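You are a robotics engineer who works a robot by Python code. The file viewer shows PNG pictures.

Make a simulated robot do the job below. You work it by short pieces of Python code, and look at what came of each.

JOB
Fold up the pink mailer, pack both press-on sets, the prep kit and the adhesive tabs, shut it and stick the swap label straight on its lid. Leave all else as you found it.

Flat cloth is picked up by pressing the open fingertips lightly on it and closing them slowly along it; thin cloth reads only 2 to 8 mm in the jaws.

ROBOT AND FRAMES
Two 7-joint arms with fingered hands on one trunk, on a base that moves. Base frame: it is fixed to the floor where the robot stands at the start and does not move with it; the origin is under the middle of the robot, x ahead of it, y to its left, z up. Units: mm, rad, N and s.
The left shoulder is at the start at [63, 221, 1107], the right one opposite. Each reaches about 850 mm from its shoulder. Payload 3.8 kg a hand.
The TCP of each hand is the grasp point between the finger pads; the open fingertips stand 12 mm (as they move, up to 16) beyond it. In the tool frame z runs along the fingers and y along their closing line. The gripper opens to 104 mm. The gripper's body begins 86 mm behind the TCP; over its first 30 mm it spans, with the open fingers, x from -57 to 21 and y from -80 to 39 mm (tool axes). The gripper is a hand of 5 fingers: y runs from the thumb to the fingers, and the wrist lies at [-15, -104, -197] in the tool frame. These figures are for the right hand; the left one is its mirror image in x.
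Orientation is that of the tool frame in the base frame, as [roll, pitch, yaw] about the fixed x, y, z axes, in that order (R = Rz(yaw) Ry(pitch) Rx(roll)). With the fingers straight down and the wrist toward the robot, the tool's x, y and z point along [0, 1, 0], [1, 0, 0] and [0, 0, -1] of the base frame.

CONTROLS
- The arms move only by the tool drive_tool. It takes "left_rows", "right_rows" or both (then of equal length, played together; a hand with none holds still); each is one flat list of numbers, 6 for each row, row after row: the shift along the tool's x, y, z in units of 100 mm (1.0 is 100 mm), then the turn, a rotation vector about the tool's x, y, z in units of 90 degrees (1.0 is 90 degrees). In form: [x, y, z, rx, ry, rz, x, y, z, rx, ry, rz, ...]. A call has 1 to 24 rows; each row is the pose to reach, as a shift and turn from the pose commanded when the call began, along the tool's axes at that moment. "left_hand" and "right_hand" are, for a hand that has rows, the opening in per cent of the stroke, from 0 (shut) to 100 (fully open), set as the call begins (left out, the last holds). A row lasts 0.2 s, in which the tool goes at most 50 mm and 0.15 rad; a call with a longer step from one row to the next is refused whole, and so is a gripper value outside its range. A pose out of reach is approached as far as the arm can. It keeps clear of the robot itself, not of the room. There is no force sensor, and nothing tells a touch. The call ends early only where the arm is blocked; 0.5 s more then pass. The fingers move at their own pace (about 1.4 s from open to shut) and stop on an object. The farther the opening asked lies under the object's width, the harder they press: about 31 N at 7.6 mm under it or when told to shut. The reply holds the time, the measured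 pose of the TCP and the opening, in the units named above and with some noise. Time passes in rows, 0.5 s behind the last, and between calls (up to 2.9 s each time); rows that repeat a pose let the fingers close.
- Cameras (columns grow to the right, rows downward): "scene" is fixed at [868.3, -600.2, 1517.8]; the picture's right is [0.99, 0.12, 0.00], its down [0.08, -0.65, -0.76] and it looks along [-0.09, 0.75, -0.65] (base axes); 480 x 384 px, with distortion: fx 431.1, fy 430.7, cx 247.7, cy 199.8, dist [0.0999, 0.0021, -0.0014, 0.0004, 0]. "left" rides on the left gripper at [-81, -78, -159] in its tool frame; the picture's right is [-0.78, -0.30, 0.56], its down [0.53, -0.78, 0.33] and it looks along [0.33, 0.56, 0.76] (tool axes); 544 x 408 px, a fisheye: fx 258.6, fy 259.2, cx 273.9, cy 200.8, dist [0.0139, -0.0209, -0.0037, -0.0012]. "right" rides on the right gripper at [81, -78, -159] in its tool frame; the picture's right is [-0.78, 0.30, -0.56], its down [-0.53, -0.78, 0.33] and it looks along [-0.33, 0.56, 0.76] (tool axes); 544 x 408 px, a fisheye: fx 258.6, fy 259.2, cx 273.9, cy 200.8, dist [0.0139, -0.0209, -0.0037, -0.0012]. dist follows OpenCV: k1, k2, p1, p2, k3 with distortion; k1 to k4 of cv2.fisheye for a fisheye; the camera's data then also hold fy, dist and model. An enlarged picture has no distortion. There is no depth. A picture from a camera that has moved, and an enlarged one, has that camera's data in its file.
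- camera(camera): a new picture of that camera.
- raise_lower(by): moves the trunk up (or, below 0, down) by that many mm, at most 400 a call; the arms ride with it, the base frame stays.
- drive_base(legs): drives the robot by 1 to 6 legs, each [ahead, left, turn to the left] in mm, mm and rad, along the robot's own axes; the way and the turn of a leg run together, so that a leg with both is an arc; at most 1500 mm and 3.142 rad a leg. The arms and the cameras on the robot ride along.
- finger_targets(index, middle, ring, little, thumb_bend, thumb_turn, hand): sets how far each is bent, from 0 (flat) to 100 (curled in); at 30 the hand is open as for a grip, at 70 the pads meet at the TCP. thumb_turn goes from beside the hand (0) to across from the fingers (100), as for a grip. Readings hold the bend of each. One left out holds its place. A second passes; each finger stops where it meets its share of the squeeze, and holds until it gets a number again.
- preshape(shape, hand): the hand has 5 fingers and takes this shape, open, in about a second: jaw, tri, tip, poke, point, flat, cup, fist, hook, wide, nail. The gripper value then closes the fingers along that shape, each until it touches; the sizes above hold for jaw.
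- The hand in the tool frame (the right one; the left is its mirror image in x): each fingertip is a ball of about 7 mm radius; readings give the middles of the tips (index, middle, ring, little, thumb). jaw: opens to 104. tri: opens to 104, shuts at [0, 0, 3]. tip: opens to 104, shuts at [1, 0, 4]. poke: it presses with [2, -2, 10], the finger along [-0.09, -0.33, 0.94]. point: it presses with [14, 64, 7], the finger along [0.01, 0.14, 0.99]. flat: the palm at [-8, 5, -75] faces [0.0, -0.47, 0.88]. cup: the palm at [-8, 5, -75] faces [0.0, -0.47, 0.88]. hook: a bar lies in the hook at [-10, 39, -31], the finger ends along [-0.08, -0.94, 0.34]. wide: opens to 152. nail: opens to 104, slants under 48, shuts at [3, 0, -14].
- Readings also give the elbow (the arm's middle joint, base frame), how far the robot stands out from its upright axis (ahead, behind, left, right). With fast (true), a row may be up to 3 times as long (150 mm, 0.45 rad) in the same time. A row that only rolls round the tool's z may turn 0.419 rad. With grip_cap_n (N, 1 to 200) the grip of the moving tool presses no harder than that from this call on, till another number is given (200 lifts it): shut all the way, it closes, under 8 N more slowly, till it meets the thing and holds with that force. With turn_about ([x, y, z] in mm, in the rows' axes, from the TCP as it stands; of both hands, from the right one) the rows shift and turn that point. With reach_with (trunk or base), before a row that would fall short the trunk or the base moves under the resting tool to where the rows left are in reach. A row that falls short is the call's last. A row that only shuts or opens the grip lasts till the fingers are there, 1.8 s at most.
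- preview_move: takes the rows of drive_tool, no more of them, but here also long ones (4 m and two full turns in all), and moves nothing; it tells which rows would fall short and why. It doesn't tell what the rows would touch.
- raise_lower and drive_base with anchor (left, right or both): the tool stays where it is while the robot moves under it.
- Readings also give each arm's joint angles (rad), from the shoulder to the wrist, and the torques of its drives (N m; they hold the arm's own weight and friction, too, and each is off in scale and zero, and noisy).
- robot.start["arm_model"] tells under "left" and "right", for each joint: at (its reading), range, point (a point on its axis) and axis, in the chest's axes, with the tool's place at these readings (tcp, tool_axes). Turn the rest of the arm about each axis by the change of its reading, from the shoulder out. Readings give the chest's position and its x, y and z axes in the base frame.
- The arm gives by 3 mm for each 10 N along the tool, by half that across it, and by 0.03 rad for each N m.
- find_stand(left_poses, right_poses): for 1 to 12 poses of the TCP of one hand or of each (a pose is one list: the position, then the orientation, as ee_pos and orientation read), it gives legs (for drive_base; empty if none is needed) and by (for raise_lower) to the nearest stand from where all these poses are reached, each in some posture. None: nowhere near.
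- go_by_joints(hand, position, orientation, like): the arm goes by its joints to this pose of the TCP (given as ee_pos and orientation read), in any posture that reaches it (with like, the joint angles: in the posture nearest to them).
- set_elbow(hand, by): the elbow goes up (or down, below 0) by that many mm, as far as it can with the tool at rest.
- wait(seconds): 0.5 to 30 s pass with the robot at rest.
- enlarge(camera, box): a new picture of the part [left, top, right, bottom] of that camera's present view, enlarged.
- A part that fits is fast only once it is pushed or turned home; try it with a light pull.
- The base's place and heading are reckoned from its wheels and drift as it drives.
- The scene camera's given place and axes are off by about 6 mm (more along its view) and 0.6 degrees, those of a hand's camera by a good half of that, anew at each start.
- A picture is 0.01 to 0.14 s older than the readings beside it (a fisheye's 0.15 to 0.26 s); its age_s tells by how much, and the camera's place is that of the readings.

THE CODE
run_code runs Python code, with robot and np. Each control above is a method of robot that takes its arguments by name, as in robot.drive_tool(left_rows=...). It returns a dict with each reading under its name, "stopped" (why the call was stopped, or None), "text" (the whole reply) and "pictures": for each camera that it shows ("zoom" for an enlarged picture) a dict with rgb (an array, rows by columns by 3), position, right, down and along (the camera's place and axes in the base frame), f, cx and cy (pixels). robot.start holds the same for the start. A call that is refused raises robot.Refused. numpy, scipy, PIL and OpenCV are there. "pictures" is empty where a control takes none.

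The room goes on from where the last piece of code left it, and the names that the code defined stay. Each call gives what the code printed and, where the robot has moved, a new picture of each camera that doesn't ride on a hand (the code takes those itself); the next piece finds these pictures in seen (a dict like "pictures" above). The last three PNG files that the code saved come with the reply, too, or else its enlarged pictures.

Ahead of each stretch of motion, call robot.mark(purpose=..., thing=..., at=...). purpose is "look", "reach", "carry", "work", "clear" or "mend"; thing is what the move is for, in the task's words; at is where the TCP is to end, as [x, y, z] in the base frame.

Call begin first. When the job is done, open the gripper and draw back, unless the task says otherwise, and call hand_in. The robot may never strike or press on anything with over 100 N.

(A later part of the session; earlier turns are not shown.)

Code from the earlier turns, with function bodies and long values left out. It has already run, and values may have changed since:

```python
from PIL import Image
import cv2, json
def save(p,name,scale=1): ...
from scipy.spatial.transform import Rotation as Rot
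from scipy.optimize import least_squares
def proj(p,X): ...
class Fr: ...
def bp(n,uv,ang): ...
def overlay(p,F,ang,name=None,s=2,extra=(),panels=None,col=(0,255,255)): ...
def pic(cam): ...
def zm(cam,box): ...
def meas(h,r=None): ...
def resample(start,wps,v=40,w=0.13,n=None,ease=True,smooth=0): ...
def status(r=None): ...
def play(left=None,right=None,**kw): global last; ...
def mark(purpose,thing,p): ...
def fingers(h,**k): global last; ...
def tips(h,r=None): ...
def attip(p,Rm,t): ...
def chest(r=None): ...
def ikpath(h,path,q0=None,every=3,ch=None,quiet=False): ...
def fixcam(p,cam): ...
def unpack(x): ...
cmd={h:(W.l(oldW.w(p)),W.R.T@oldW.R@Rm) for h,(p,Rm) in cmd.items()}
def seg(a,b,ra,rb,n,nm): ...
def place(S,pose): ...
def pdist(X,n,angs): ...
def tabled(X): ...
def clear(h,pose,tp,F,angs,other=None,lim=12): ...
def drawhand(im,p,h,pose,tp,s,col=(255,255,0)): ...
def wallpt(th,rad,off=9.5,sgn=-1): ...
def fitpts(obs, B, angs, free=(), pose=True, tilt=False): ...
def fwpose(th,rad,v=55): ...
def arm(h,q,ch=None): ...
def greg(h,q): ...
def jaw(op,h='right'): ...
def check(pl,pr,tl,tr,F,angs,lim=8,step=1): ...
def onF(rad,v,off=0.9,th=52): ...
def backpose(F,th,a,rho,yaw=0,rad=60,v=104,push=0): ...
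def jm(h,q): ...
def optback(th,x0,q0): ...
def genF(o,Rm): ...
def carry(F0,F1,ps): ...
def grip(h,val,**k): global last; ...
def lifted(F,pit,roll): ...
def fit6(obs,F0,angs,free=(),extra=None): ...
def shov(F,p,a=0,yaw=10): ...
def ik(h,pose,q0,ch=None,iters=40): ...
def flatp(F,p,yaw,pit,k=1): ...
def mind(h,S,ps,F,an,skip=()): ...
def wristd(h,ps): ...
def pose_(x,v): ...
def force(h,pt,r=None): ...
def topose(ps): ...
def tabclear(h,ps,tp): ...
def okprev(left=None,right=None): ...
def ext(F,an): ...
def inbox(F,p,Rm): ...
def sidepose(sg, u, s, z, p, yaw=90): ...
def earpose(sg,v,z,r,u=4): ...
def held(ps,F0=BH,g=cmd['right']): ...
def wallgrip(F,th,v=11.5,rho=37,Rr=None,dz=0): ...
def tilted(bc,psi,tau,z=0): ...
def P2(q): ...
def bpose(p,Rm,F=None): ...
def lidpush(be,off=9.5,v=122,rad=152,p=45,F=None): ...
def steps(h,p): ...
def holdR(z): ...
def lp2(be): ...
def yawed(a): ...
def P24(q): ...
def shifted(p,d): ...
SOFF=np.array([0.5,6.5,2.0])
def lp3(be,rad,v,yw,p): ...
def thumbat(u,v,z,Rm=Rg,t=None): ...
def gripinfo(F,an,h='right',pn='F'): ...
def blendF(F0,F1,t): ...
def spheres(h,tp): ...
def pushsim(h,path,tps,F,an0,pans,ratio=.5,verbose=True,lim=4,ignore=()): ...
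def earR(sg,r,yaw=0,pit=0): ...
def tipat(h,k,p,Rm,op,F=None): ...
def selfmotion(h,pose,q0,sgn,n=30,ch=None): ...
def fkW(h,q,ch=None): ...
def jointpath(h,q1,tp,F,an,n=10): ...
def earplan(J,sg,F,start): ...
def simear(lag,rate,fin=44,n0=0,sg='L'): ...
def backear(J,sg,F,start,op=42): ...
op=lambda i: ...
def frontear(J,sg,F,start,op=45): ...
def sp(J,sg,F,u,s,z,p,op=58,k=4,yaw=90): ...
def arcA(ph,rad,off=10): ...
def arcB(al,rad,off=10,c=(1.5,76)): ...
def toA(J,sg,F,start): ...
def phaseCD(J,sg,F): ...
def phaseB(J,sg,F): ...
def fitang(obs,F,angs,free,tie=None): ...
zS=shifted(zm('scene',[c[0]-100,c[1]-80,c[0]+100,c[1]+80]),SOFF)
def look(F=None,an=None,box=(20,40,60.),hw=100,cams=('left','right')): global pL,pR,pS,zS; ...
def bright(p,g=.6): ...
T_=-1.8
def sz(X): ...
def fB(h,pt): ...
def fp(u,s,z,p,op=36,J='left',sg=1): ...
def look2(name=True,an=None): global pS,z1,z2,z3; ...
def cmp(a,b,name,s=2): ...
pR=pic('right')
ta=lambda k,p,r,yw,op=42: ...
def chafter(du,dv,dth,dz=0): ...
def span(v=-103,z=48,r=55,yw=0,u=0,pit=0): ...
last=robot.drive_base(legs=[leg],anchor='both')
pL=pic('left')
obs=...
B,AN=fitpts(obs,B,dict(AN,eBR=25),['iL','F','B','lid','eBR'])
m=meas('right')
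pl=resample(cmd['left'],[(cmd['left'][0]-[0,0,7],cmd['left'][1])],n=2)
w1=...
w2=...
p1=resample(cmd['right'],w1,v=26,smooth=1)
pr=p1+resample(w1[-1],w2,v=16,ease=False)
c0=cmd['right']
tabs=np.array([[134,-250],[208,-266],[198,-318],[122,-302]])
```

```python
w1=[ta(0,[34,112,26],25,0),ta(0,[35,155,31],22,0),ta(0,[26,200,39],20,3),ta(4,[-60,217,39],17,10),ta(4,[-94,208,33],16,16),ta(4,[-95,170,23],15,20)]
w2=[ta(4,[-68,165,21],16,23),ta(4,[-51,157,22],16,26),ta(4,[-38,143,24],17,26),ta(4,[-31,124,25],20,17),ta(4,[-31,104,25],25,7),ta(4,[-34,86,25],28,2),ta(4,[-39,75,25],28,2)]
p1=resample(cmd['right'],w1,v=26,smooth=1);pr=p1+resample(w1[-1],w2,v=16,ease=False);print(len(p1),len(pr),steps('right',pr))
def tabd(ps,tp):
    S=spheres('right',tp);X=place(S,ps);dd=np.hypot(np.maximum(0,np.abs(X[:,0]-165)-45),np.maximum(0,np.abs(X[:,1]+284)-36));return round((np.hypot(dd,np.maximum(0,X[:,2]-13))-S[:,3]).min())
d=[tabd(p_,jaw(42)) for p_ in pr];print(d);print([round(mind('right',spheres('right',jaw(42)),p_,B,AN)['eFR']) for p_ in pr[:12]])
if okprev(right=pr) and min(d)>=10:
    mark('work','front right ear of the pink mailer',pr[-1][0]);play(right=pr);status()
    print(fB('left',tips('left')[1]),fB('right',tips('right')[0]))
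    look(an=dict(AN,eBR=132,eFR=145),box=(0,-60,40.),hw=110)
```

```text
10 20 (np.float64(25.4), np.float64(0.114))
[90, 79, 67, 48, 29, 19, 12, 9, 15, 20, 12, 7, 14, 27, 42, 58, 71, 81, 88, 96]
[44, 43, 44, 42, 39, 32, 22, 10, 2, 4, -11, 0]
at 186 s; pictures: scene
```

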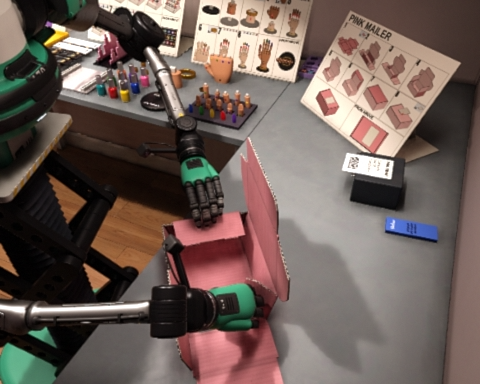

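```python
def polyd(X,poly,h):
    a=np.array(poly,float);b=np.roll(a,-1,0);ab=b-a;Q=X[:,:2]
    tt=np.clip(((Q[:,None]-a)*ab).sum(2)/(ab*ab).sum(1),0,1);d2=np.linalg.norm(Q[:,None]-(a+tt[...,None]*ab),axis=2).min(1)
    c=((a[:,1]>Q[:,None,1])!=(b[:,1]>Q[:,None,1]))&(Q[:,None,0]<ab[:,0]*(Q[:,None,1]-a[:,1])/(ab[:,1]+1e-12)+a[:,0]);ins=c.sum(1)%2==1
    return np.hypot(np.where(ins,0,d2),np.maximum(0,X[:,2]-h))
def tabd(ps,tp,h='right'):
    S=spheres(h,tp);return round((polyd(place(S,ps),tabs,12)-S[:,3]).min())
d=[tabd(p_,jaw(42)) for p_ in pr];print(d)
if min(d)>=10:
    mark('work','front right ear of the pink mailer',pr[-1][0]);play(right=pr);status()
    print(fB('left',tips('left')[1]),fB('right',tips('right')[0]))
    look(an=dict(AN,eBR=132,eFR=145),box=(0,-60,40.),hw=110)
```

```text
[92, 82, 72, 54, 36, 22, 13, 15, 22, 31, 23, 17, 20, 31, 45, 61, 73, 84, 92, 101]
left pos [-66.4  41.3  71.9] err [-0.1  0.2  8. ] roterr [-0.8 -1.9 -0.2] open 37.9 q [ 0.7   0.87 -1.37  1.92 -0.66  0.09  1.45]
right pos [  39.3 -105.4   30.2] err [-4.4  0.8  2. ] roterr [-0.1 -0.2 -0.4] open 41.6 q [ 0.02  0.41  0.04  1.77  1.   -1.19 -0.16]
t 190.3 stopped None
[  1.8  -3.  -11.6] [ 0.7  0.3 -1.3]
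at 190 s; pictures: scene, s.png, l.png, r.png
```

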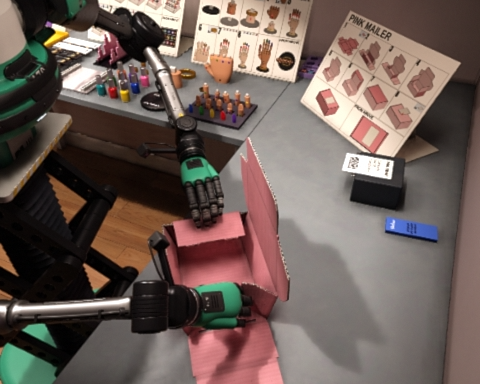

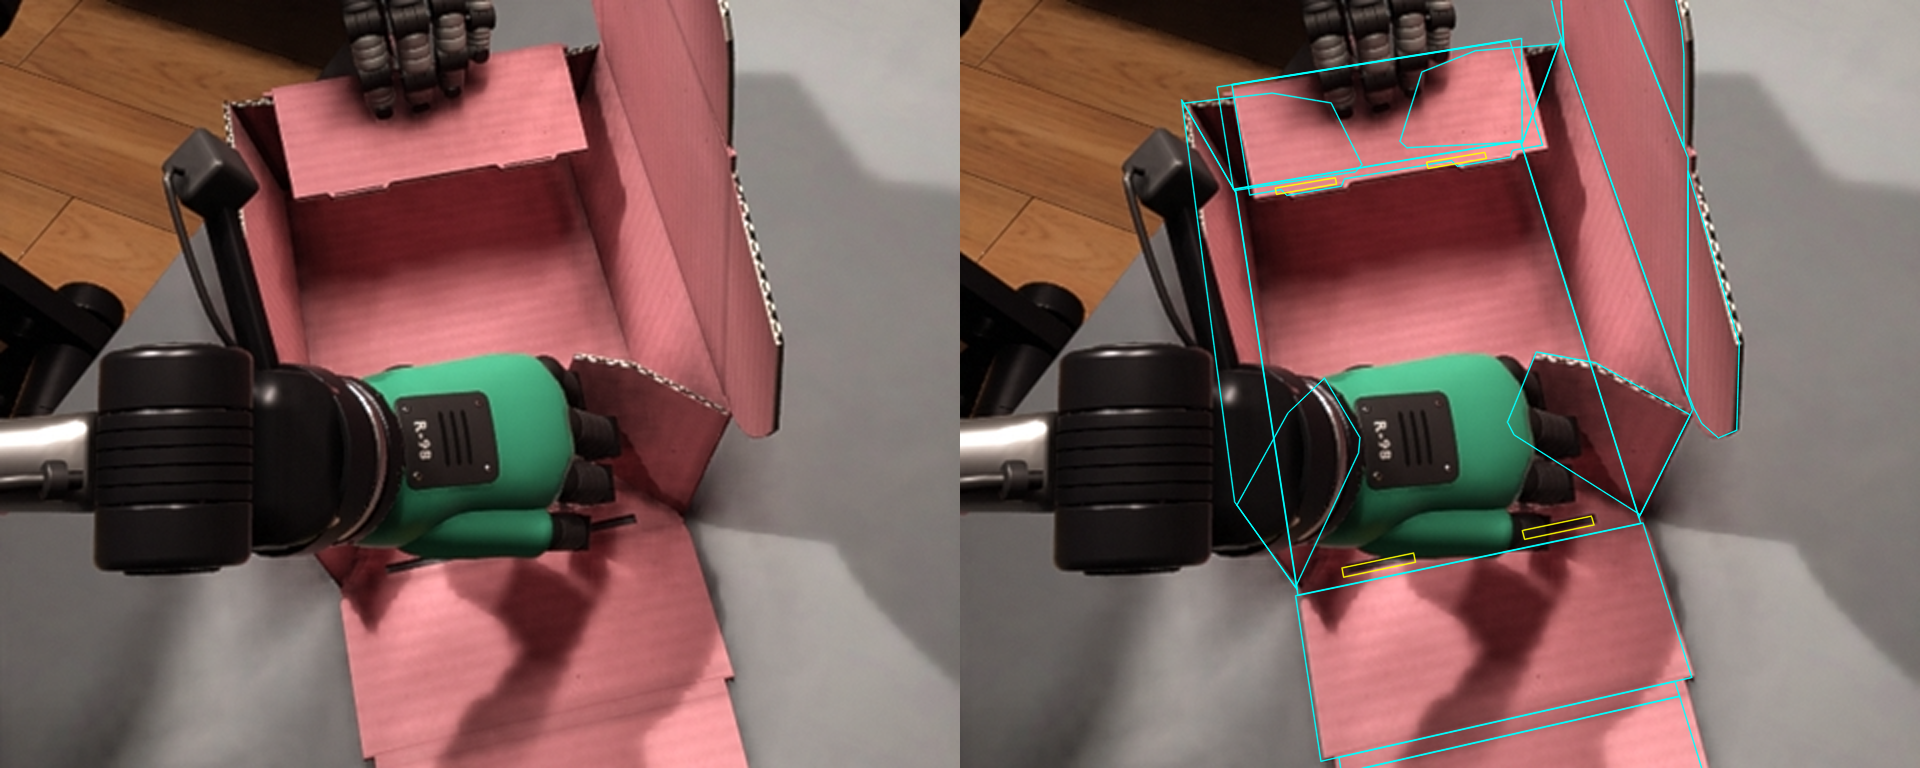

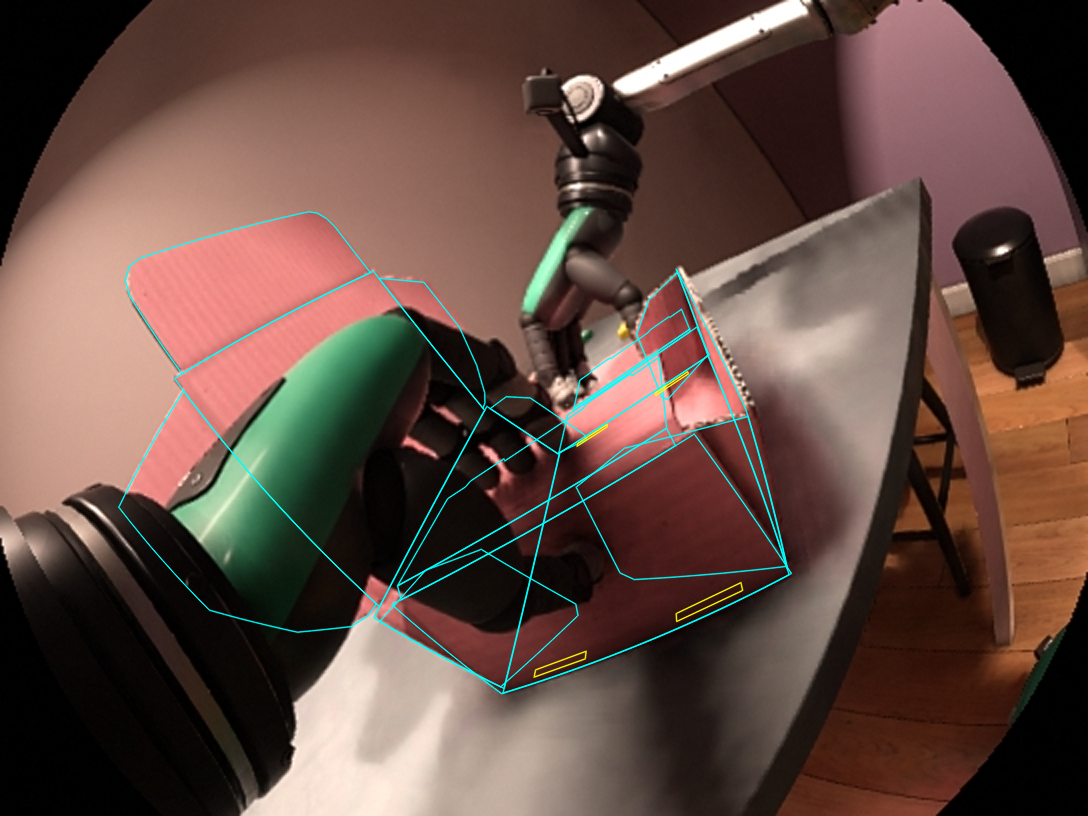

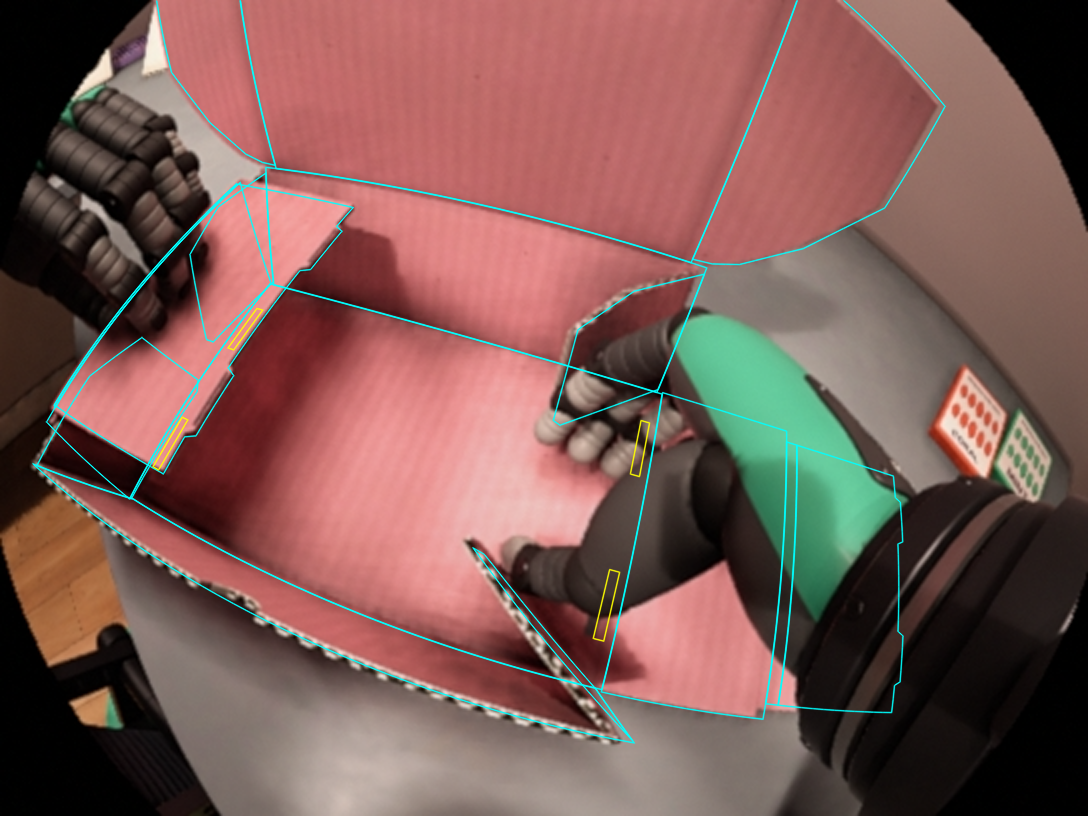

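```python
AN.update(eFR=73,eBR=73)
m=meas('right');cmd['right']=(cmd['right'][0]+[-2.5,0,0],cmd['right'][1])
w=[ta(4,[-34,110,28],28,2),bpose([0,-150,42],earR(-1,40,0)),span(-160,52,55)]
pr=resample(cmd['right'],w,v=26,w=.12,smooth=1);print(len(pr),steps('right',pr))
for i,p_ in enumerate(pr):
    print(i,B.l(p_[0]).round(),clear('right',p_,jaw(min(104,42+i*8)),B,dict(AN,eFR=140,eBR=140),None,10),tabd(p_,jaw(104)))
print(clear('right',pr[-1],jaw(152),B,AN,None,30))
for r_ in (45,55,65): print(r_,clear('right',span(-104,45,r_),jaw(152),B,dict(AN,F=90,B=90),None,14))
ikpath('right',pr+[span(-104,45,55)],every=3);print(okprev(right=pr+[span(-104,45,55)]))
```

```text
7 (np.float64(20.5), np.float64(0.106))
0 [ -9. -91.  29.] eFR/thumb:5 base/ring:10 92
1 [  -6. -110.   32.]  81
2 [  -3. -130.   36.]  67
3 [  -1. -144.   41.]  58
4 [  -0. -149.   43.]  50
5 [  -0. -149.   43.]  42
6 [  -0. -149.   44.]  38
iR/little:21 sR/little:21 oR/little:22 table/little:22 oR/ring:23 table/ring:24 eBR/index:28 sR/ring:28 dR/index:29
45 F/thumb:-10 eFR/thumb:-10 B/index:-9 eBR/index:-8 B/middle:-3 eBR/middle:-2 dR/index:0 eBR/ring:2 lid/index:2 B/ring:3 dR/middle:9
55 F/thumb:-10 B/index:-9 eFR/thumb:-9 eBR/index:-8 B/middle:-3 eBR/middle:-2 eBR/ring:-1 B/ring:0 dR/index:2 lid/index:6 oR/little:13
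65 B/index:-9 F/thumb:-9 eFR/thumb:-9 eBR/index:-8 B/middle:-3 B/ring:-3 eBR/middle:-2 eBR/ring:-2 oR/little:6 dR/index:7 lid/index:8 table/little:8 base/ring:13 oR/ring:13
0 [ 0.06  0.43  0.05  1.71  1.04 -1.2  -0.19] err 0.0 0.0 elbow [-297. -342.  174.] wrist [  21. -262.  197.]
3 [ 0.25  0.48  0.1   1.37  1.32 -1.33 -0.36] err 0.0 0.0 elbow [-248. -344.  191.] wrist [  81. -328.  183.]
6 [ 0.36  0.48  0.11  1.08  1.52 -1.44 -0.43] err 0.0 0.0 elbow [-220. -334.  201.] wrist [ 103. -359.  145.]
7 [ 0.23  0.42  0.08  1.29  1.49 -1.35 -0.34] err 0.0 0.0 elbow [-255. -327.  182.] wrist [  72. -313.  138.]
True
at 190 s; pictures: scene
```

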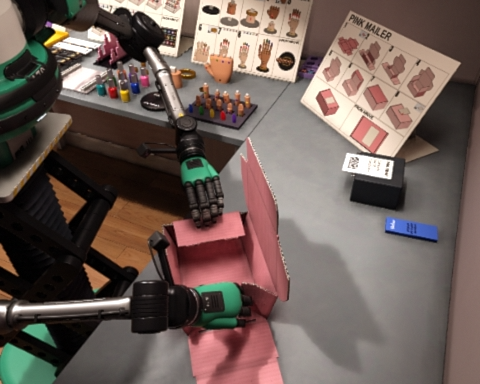

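```python
mark('reach','front and back walls of the pink mailer',pr[-1][0]);play(right=pr,right_hand=100)
fingers('right',index=0,middle=0,ring=0,little=0,thumb_bend=0);status()
print(B.l(tips('right')).round(1));print(fB('left',tips('left')[1]))
look(box=(0,-90,40.),hw=110)
im=overlay(pR,B,AN,None,2);drawhand(im,pR,'right',meas('right'),last['right_fingertips'],2);Image.fromarray(im).save('r.png')
```

```text
[16.0, 3.0, 0.0, 19.0, 4.0, 97.0] [[9.9, 77.9, -6.3], [-11.0, 102.0, -15.9], [-33.6, 96.6, -24.4], [-48.7, 64.7, -23.4], [-1.9, -75.8, -7.5]] None
left pos [-66.7  40.8  73.7] err [-0.4 -0.4  9.8] roterr [-0.8 -1.9 -0.2] open 38.2 q [ 0.7   0.87 -1.37  1.92 -0.66  0.09  1.45]
right pos [  90.6 -158.8   44.5] err [-1.7  0.3  0.5] roterr [ 0.1 -0.3 -0.1] open 138.7 q [ 0.35  0.44  0.16  1.1   1.47 -1.47 -0.43]
t 193.5 stopped None
[[  76.6 -146.9   56.6]
 [ 100.7 -166.9   45.1]
 [  95.3 -186.8   31.5]
 [  63.5 -194.6   18.4]
 [ -77.1 -154.4   46.9]]
[  2.5  -4.  -12.2]
at 194 s; pictures: scene, s.png, l.png, r.png
```

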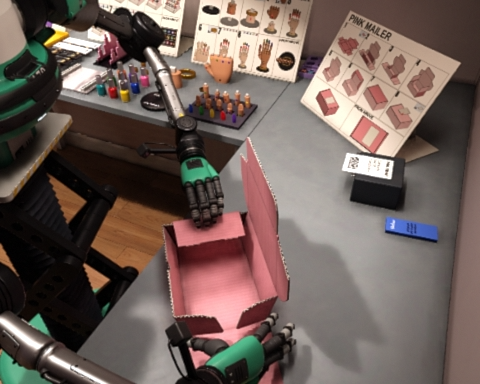

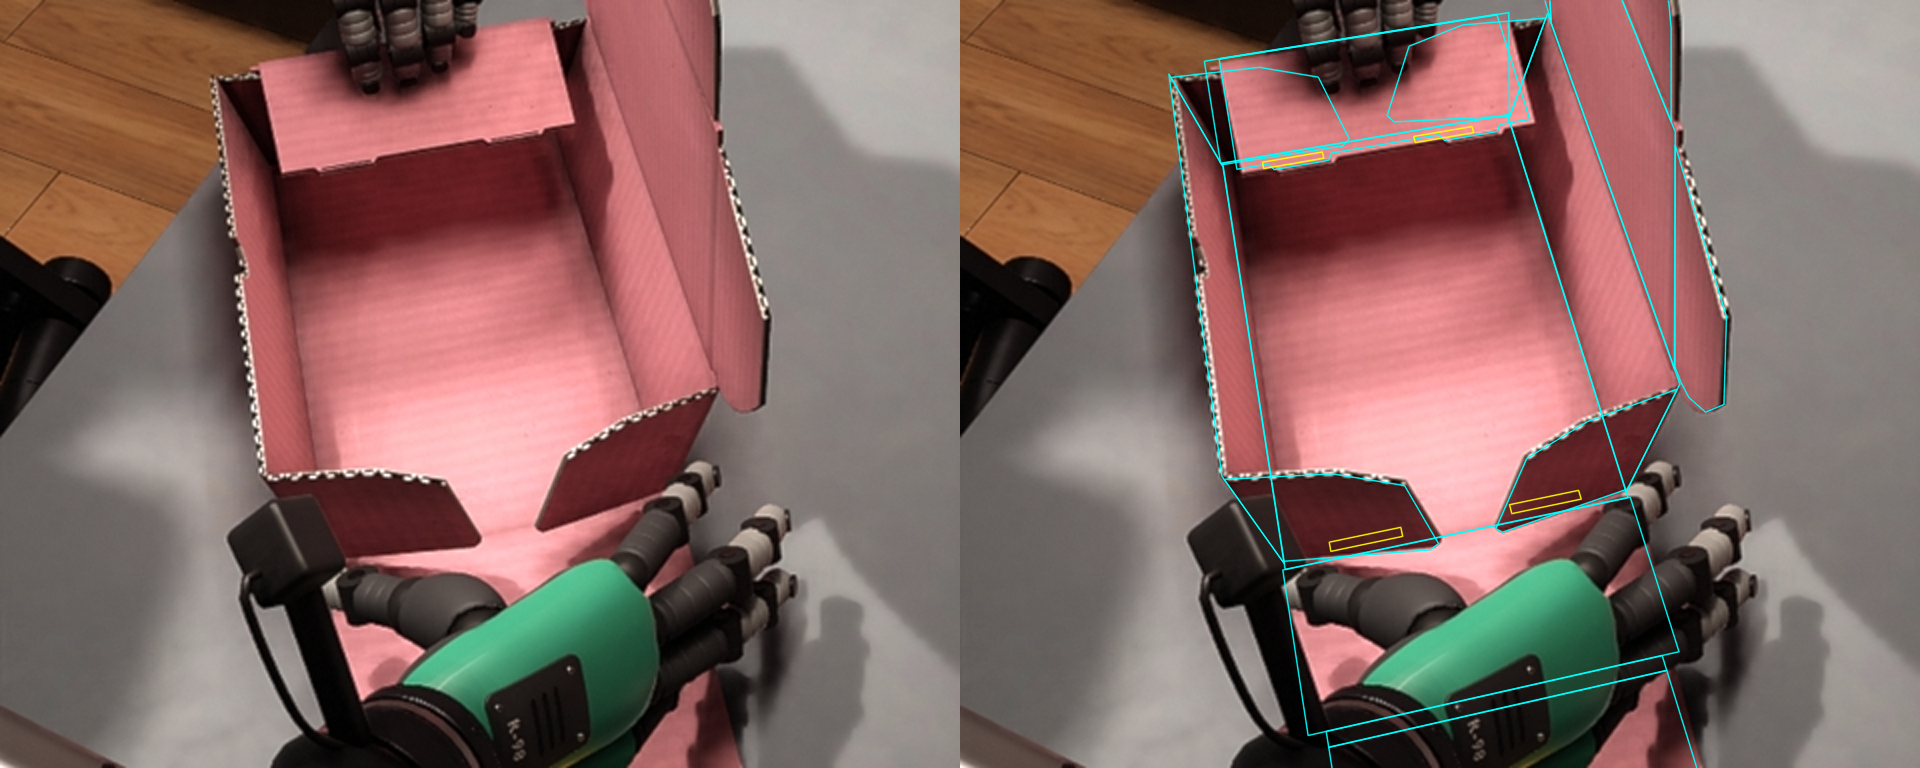

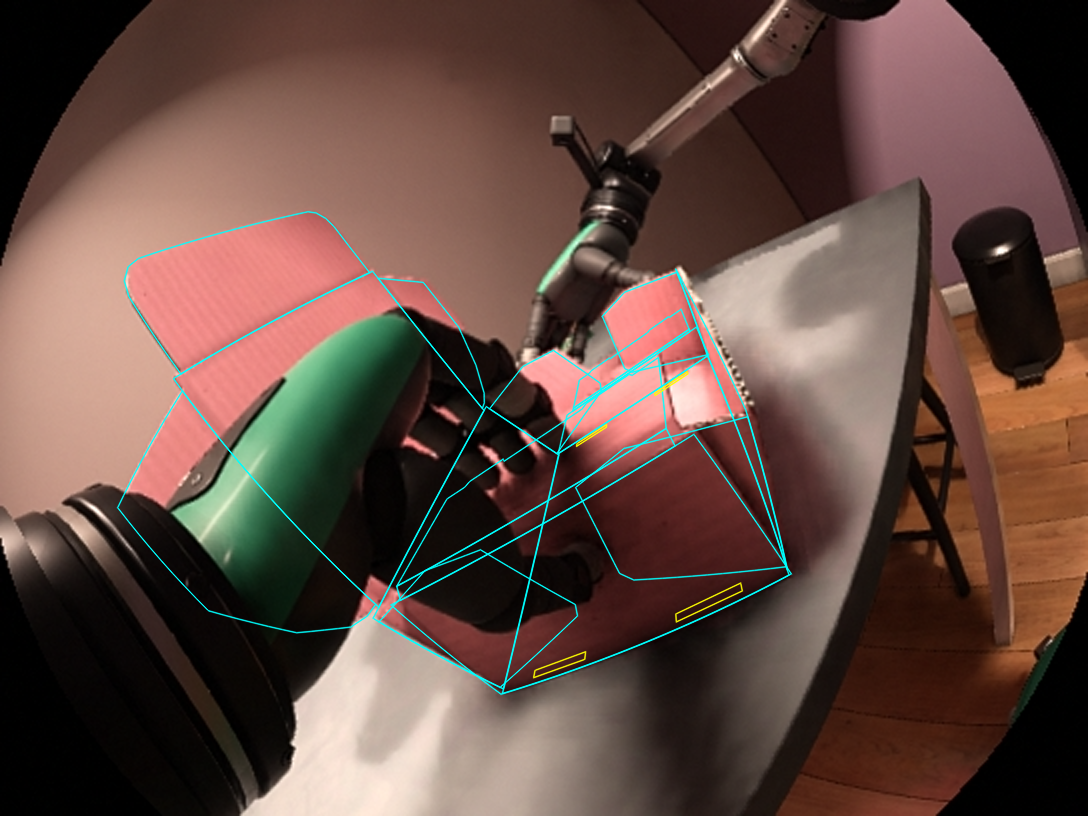

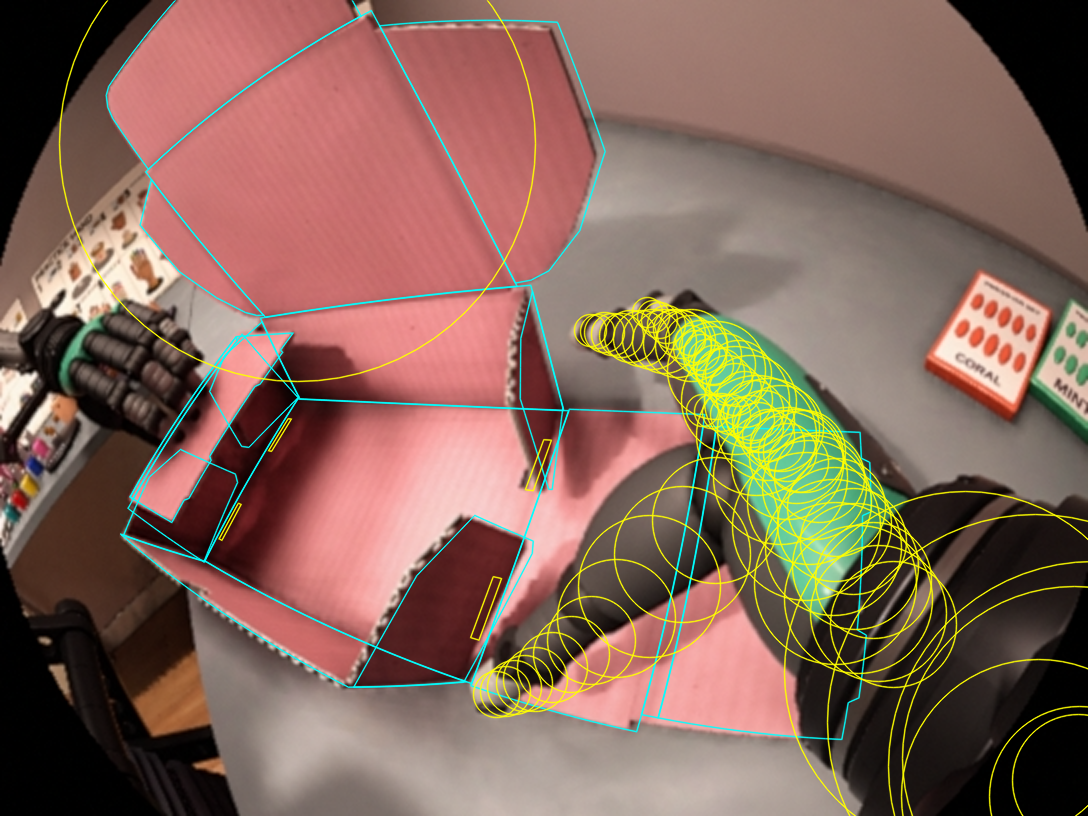

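```python
r=robot.camera(camera='right');print([k for k in r if k not in ('pictures','text')]);print(r.get('right_bend'),r.get('right_fingertips'),r.get('clock'))
if 'right_fingertips' in r:
    last=r;pR=fixcam(r['pictures']['right'],'right');im=np.ascontiguousarray(cv2.resize(bright(pR)['rgb'],None,fx=2,fy=2));
    for q in proj(pR,tips('right')): cv2.circle(im,(int(q[0]*2),int(q[1]*2)),4,(255,255,0),-1)
    Image.fromarray(im).save('r.png');print(B.l(tips('right')).round(1))
pS=shifted(pic('scene'),SOFF);c=proj(pS,B.w(np.array([[0,-150,50.]])))[0];print(c)
z1=shifted(zm('scene',[c[0]-70,384-112,c[0]+70,384]),SOFF);save(bright(z1),'s.png',2)
```

```text
['stopped', 'taken']
None None None
[230.447105   328.84317118]
at 194 s; pictures: s.png
```

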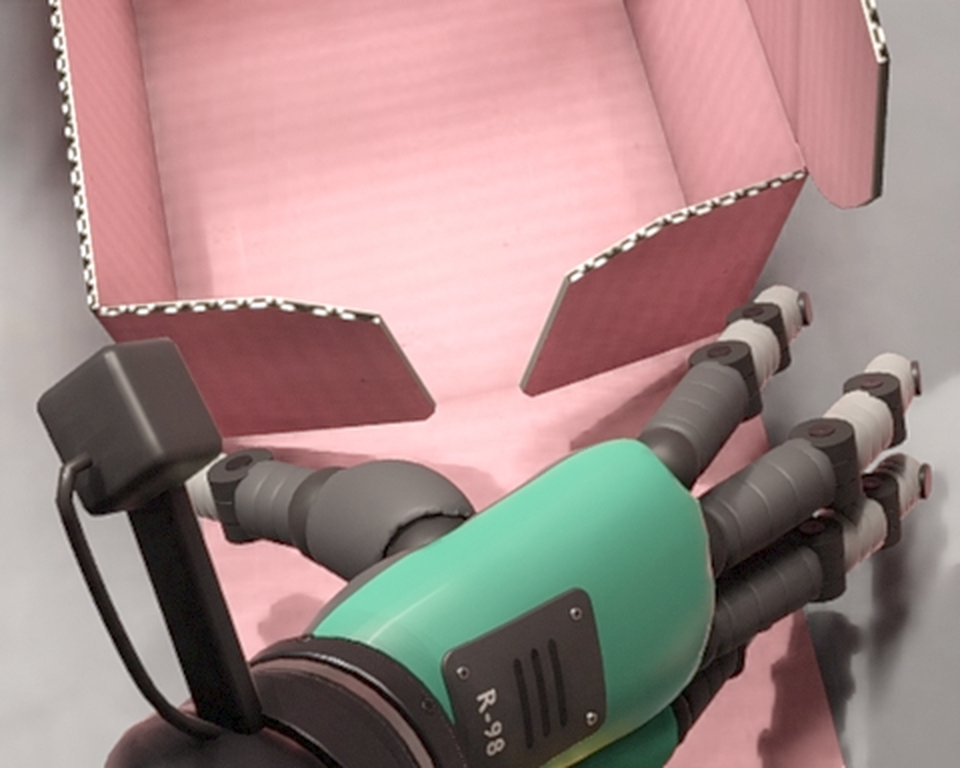

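```python
obs=[(z1,'eFR',[-142.3,-160.1,-.9],P2((274,301))),(z1,'eFR',[-129.2,-185.5,-.9],P2((381,320))),(z1,'eFR',[-77,-180.5,-1.8],P2((430,418))),(z1,'eBR',[142.2,-160.2,-.9],P2((660,220))),(z1,'eBR',[129.2,-185.4,-.9],P2((568,275))),(z1,'eBR',[77,-180.5,-1.8],P2((530,395))),(z1,'F',[-147.5,-115.7,-.9],P2((92,303))),(z1,'eBR',[145,-115.5,-.9],P2((805,173))),
(pR,'eFR',[-142.3,-160.1,-.9],P2((408,573))),(pR,'eFR',[-129.2,-185.5,-.9],P2((462,517))),(pR,'eFR',[-81.6,-185.5,-1.8],P2((526,538))),(pR,'F',[-147.5,-115.7,-.9],P2((345,685))),(pR,'eBR',[145,-115.5,-.9],P2((527,291))),(pR,'eBR',[129.2,-185.4,-.9],P2((512,402))),(pR,'eBR',[81.8,-185.4,-.9],P2((524,487))),(pR,'F',[-147.5,115.7,-.9],P2((121,536))),(pR,'base',[74.5,115.5],P2((299,399)))]
def fitS(obs,F,angs,free):
    # also fits a shift of the scene camera
    x=np.r_[F.o[:2],F.a,0,0,0,[angs.get(k,0) for k in free]]
    def un(x):
        a=dict(angs);a.update({k:float(v) for k,v in zip(free,x[6:])});return Fr(x[:2],x[2],0),a
    def rf(x):
        G,a=un(x);o=[]
        for p,n,uv,q in obs:
            if p['cam']=='scene': p=shifted(p,x[3:6])
            X=G.w(bp(n,uv,a));o+=list((proj(p,X)[0]-q)*np.linalg.norm(X-p['position'])/p['f'])
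        return np.r_[o,x[3:6]*[.15,.15,.6]]
    so=least_squares(rf,x,x_scale=np.r_[1,1,.005,1,1,1,np.ones(len(free))]);G,a=un(so.x)
    print('pose',G.o[:2].round(1),round(np.degrees(G.a),1),'dS',so.x[3:6].round(1),{k:round(a[k],1) for k in free},'res',np.linalg.norm(so.fun[:-3].reshape(-1,2),axis=1).round(1));return G,a,so.x[3:6]
B1,A1,dS=fitS(obs,B,AN,['F','B','eFR','eBR'])
overlay(bright(shifted(z1,dS)),B1,A1,'s.png',2);overlay(bright(pR),B1,A1,'r.png',2)
for n,uv in (('eFR',[-142.5,-157.5,-.9]),('eBR',[142.4,-157.5,-.9])): print(n,bp(n,uv,A1).round(1))
```

```text
pose [  6.4 -34.5] 34.8 dS [-2.9  1.3  0.8] {'F': 74.7, 'B': 75.0, 'eFR': 74.8, 'eBR': 76.7} res [1.1 0.9 1.8 0.9 1.2 1.4 1.8 1.2 0.1 1.8 0.1 1.3 0.4 2.9 5.1 2.1 1.4]
eFR [ -53.7 -127.6   76.2]
eBR [  52.8 -126.    76.1]
at 194 s; pictures: s.png, r.png
```

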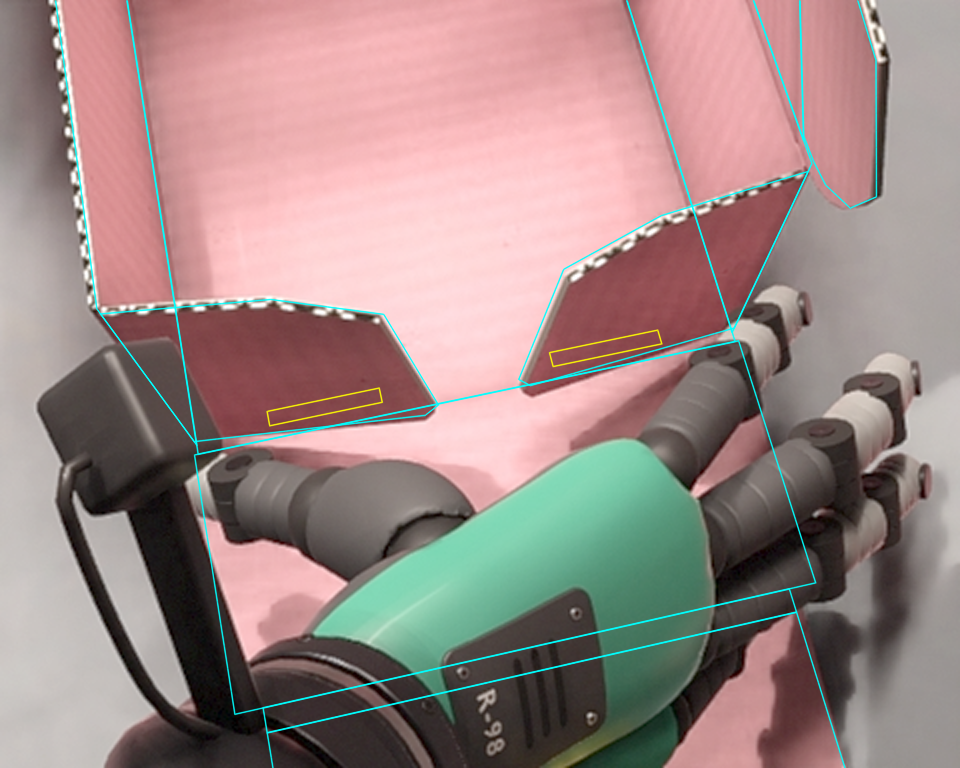

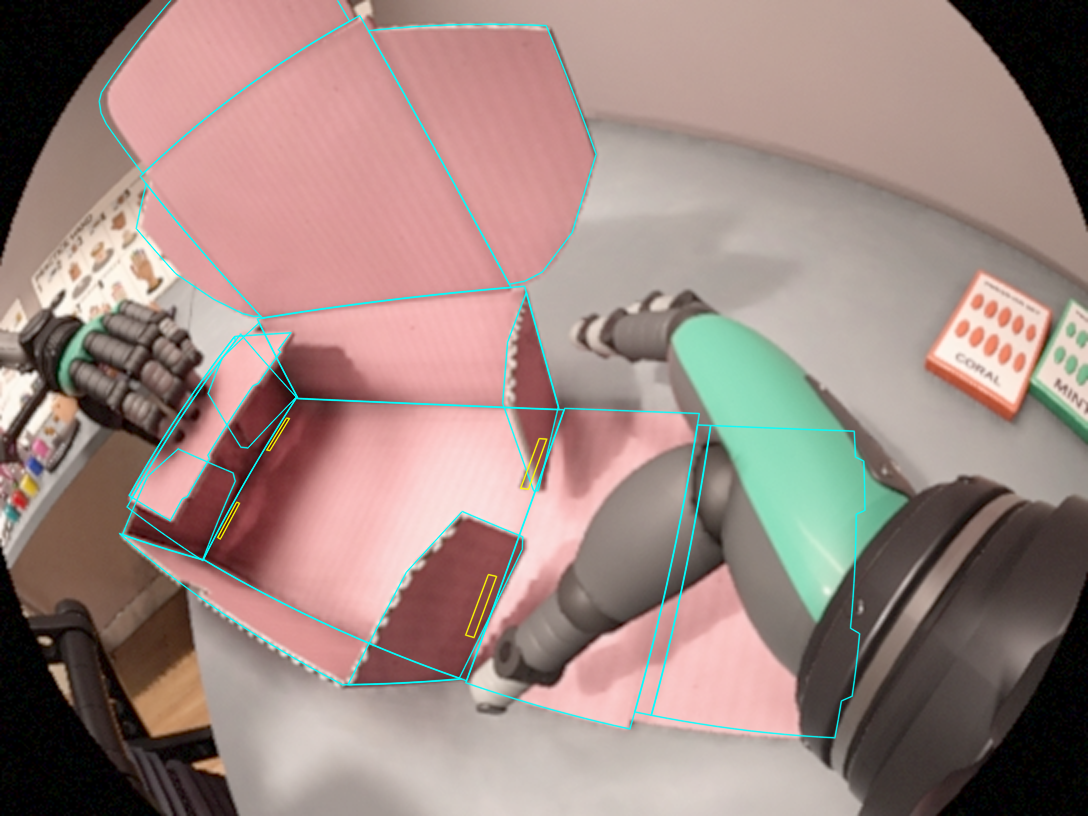

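```python
B,AN=B1,A1;SOFF=np.array(SOFF)+dS;print(SOFF)
def two(pt,pi,op,r=12,h='right',sg=-1,F=None):
    # thumb at pt, index at pi (box frame); midpoint matched
    T=jaw(op,h);d=T[0]-T[4];R0=earR(sg,r);a=R0@d;a/=np.linalg.norm(a);b=np.array(pi,float)-pt;b/=np.linalg.norm(b)
    ax=np.cross(a,b);Rm=Rot.from_rotvec(ax/np.linalg.norm(ax)*np.arcsin(np.linalg.norm(ax))).as_matrix()@R0
    return bpose(*attip((np.array(pi,float)+pt)/2,Rm,(T[0]+T[4])/2),F)
hov=two([-54.5,-127.6,95],[54,-126,95],93.5)
w=[bpose([-4,-156,62],earR(-1,48)),bpose([-3,-146,94],earR(-1,30)),hov]
pr=resample(cmd['right'],w,v=22,w=.125,smooth=1);print(len(pr),steps('right',pr))
for i,p_ in enumerate(pr): print(i,B.l(p_[0]).round(),clear('right',p_,jaw(max(93.5,160-i*15)),B,AN,('left',meas('left'),last['left_fingertips']),14))
print(clear('right',two([-39,-127.6,76],[39,-126,76],63),jaw(63),B,dict(AN,F=88,B=88),('left',meas('left'),last['left_fingertips']),14))
ikpath('right',pr,every=4)
if okprev(right=pr):
    mark('reach','right ears of the pink mailer',pr[-1][0]);play(right=pr,right_hand=90);status();print(B.l(tips('right')).round(1),last['right_bend'])
    look(box=(0,-90,40.),hw=80,cams=('left','right'))
```

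```text
[-2.4014322   7.76036313  2.78844477]
7 (np.float64(13.5), np.float64(0.124))
0 [  -2. -153.   55.] 
1 [  -3. -153.   68.] 
2 [  -3. -150.   82.] 
3 [  -3. -145.   91.] 
4 [  -2. -140.   95.] eBR/index:12 eFR/thumb:12
5 [  -1. -134.   96.] eFR/thumb:9 eBR/index:10
6 [   0. -130.   97.] eBR/index:10 eFR/thumb:10 eBR/middle:13
eBR/index:-2 eFR/thumb:-2 dR/middle:1 dR/ring:7 dR/index:8 eBR/middle:8
0 [ 0.33  0.47  0.14  1.19  1.45 -1.44 -0.39] err 0.0 0.0 elbow [-229. -337.  198.] wrist [  99. -355.  168.]
4 [ 0.17  0.61  0.03  1.75  1.11 -1.28 -0.1 ] err 0.0 0.0 elbow [-260. -378.  205.] wrist [  49. -283.  272.]
6 [ 0.15  0.64 -0.06  1.89  0.89 -1.25  0.02] err 0.0 0.0 elbow [-264. -385.  208.] wrist [  23. -244.  287.]
left pos [-66.9  40.7  73.7] err [-0.6 -0.4  9.8] roterr [-0.8 -1.9 -0.2] open 37.9 q [ 0.7   0.87 -1.37  1.92 -0.66  0.09  1.45]
right pos [  79.6 -142.1   99.1] err [-1.2 -0.7  2. ] roterr [ 0.  -0.  -0.2] open 94.8 q [ 0.14  0.58 -0.01  1.9   0.85 -1.3  -0.01]
t 195.4 stopped None
[[  52.9 -126.4   95.8]
 [  52.6 -142.4   93.3]
 [  52.4 -159.5   92.9]
 [  49.8 -177.7  106.7]
 [ -55.7 -127.9   96.1]] [34.0, 34.0, 34.0, 34.0, 33.0, 98.0]
at 196 s; pictures: scene, s.png, l.png, r.png
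```

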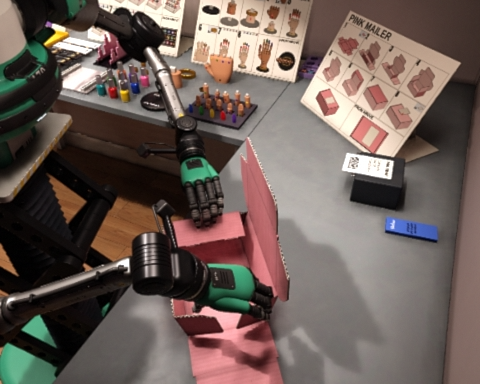

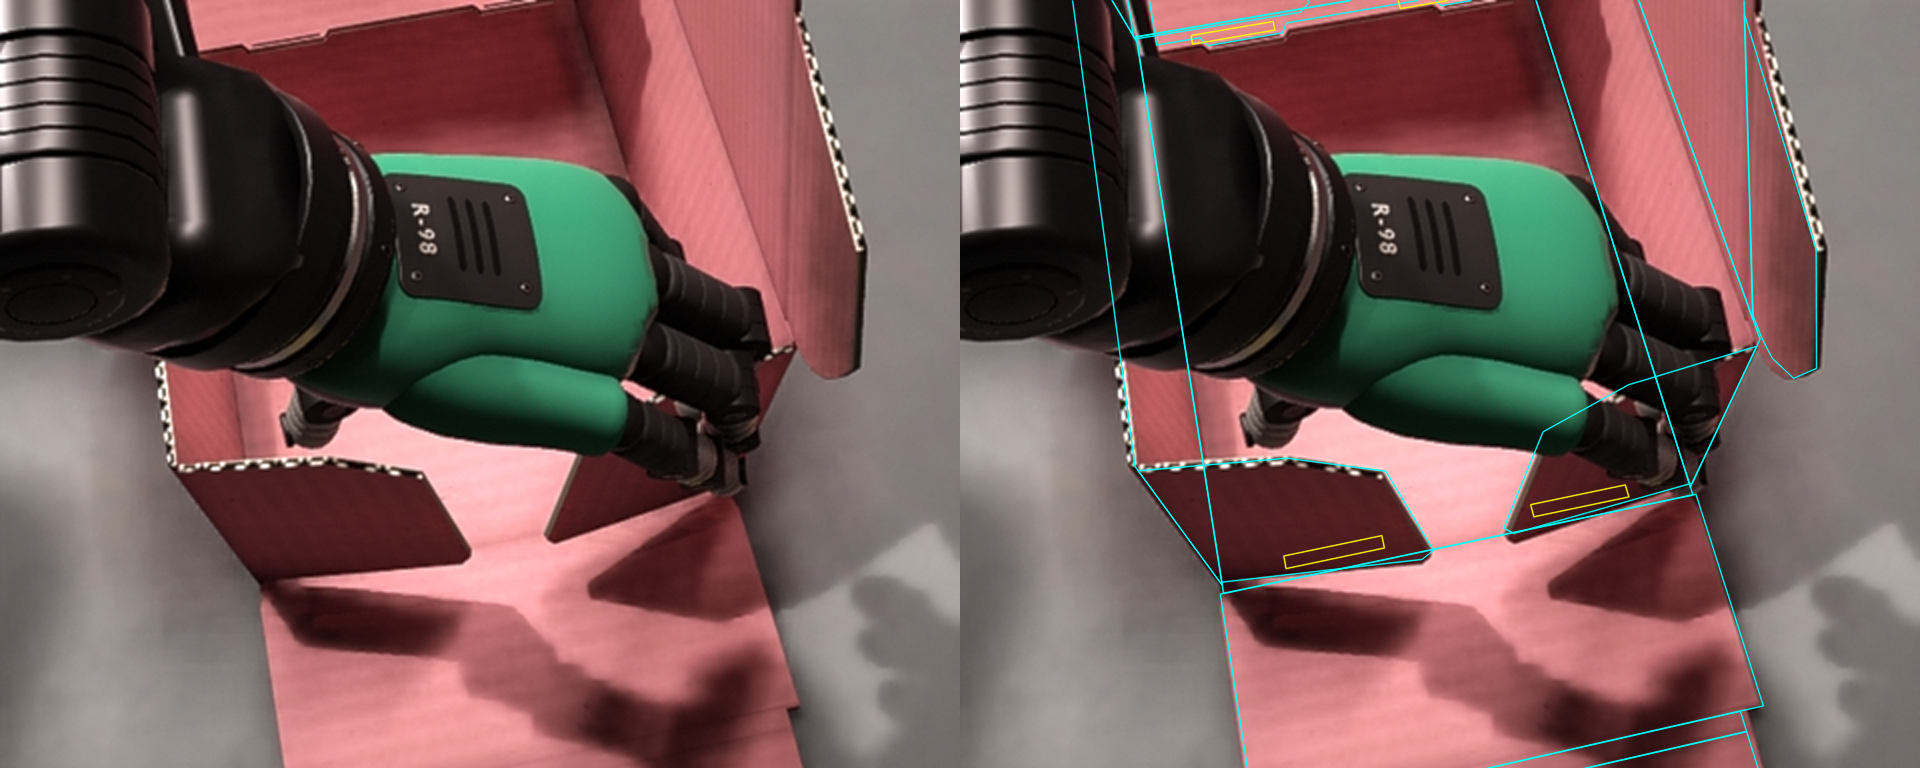

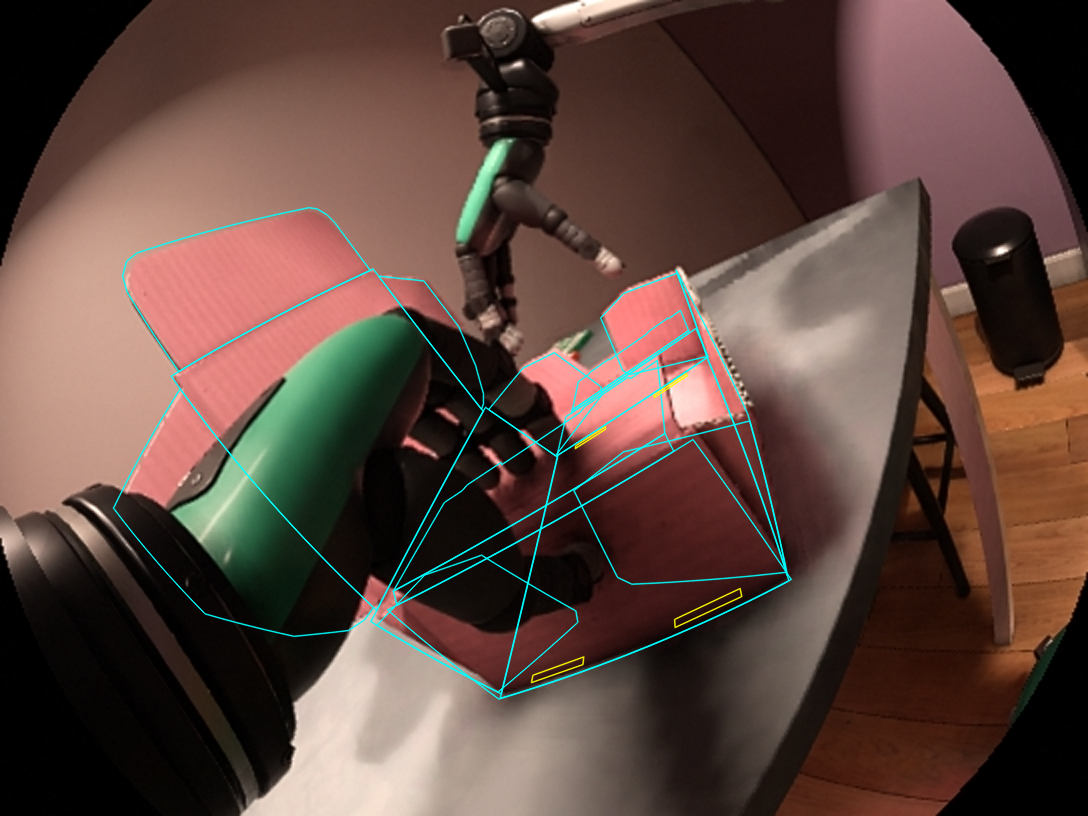

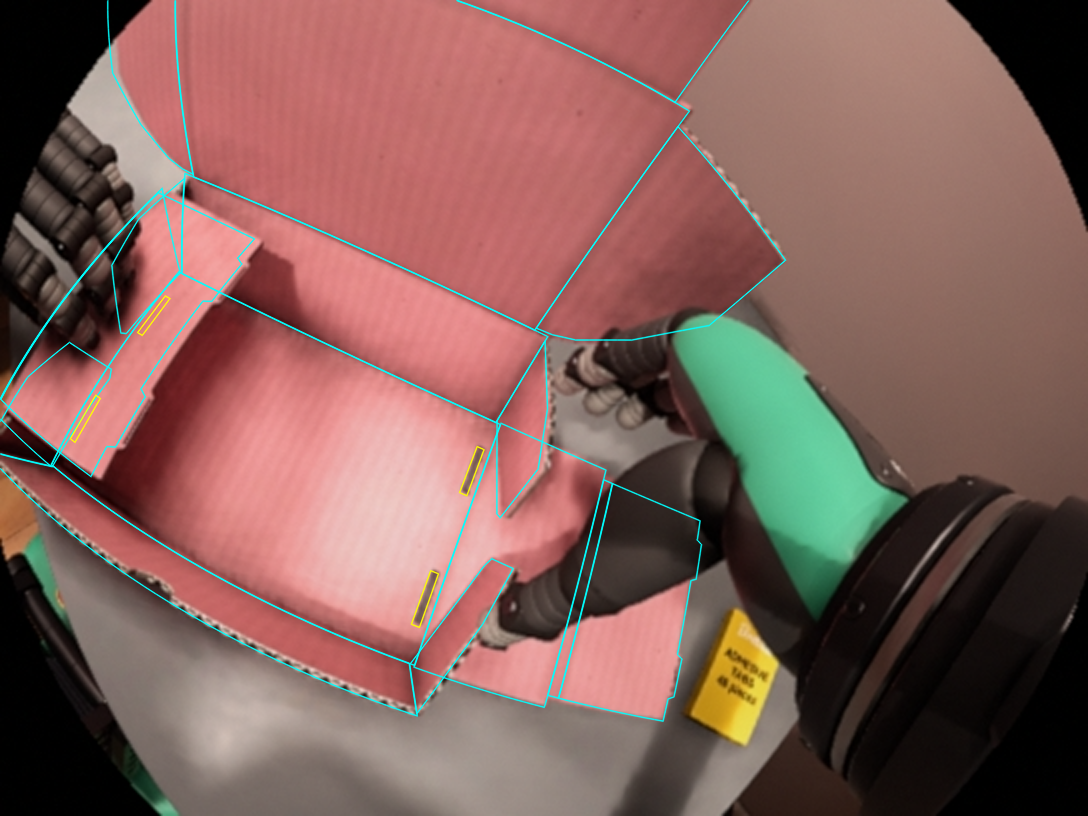

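```python
print((proj(pR,tips('right'))*2+.5).round())
dn=two([-53.5,-128,79],[55,-127.3,79],93.5)
pr=resample(cmd['right'],[dn],n=3)+[dn]*2
cl=cmd['left'];up=(cl[0]+B.R@np.array([0,1.5,6.5]),cl[1]);pl=[cl]*3+resample(cl,[up],n=2)
if okprev(left=pl,right=pr):
    mark('work','right ears of the pink mailer',dn[0]);play(left=pl,right=pr);status();print(B.l(tips('right')).round(1),last['right_bend'])
    print(fB('left',tips('left')[1]),fB('right',meas('right')[0]))
    look(box=(0,-90,40.),hw=80,cams=('left','right'))
```

```text
[[566. 385.]
 [596. 403.]
 [628. 420.]
 [677. 428.]
 [494. 634.]]
left pos [-66.8  42.3  73.6] err [ 0.3 -0.1  3.2] roterr [-0.4 -1.5 -0.1] open 37.2 q [ 0.73  0.88 -1.4   1.93 -0.66  0.08  1.46]
right pos [  81.8 -142.1   84. ] err [-0.3 -0.5  2.9] roterr [ 0.1  0.2 -0.3] open 92.4 q [ 0.13  0.57 -0.02  1.88  0.84 -1.26 -0.02]
t 197.0 stopped None
[[  54.7 -128.1   80.5]
 [  54.2 -144.2   78. ]
 [  53.9 -161.3   77.6]
 [  51.1 -180.3   91.7]
 [ -55.1 -127.6   82.7]] [34.0, 34.0, 34.0, 34.0, 35.0, 98.0]
[ 1.1 -0.2 -5.1] [ 4.  -0.8 -5.5]
at 197 s; pictures: scene, s.png, l.png, r.png
```

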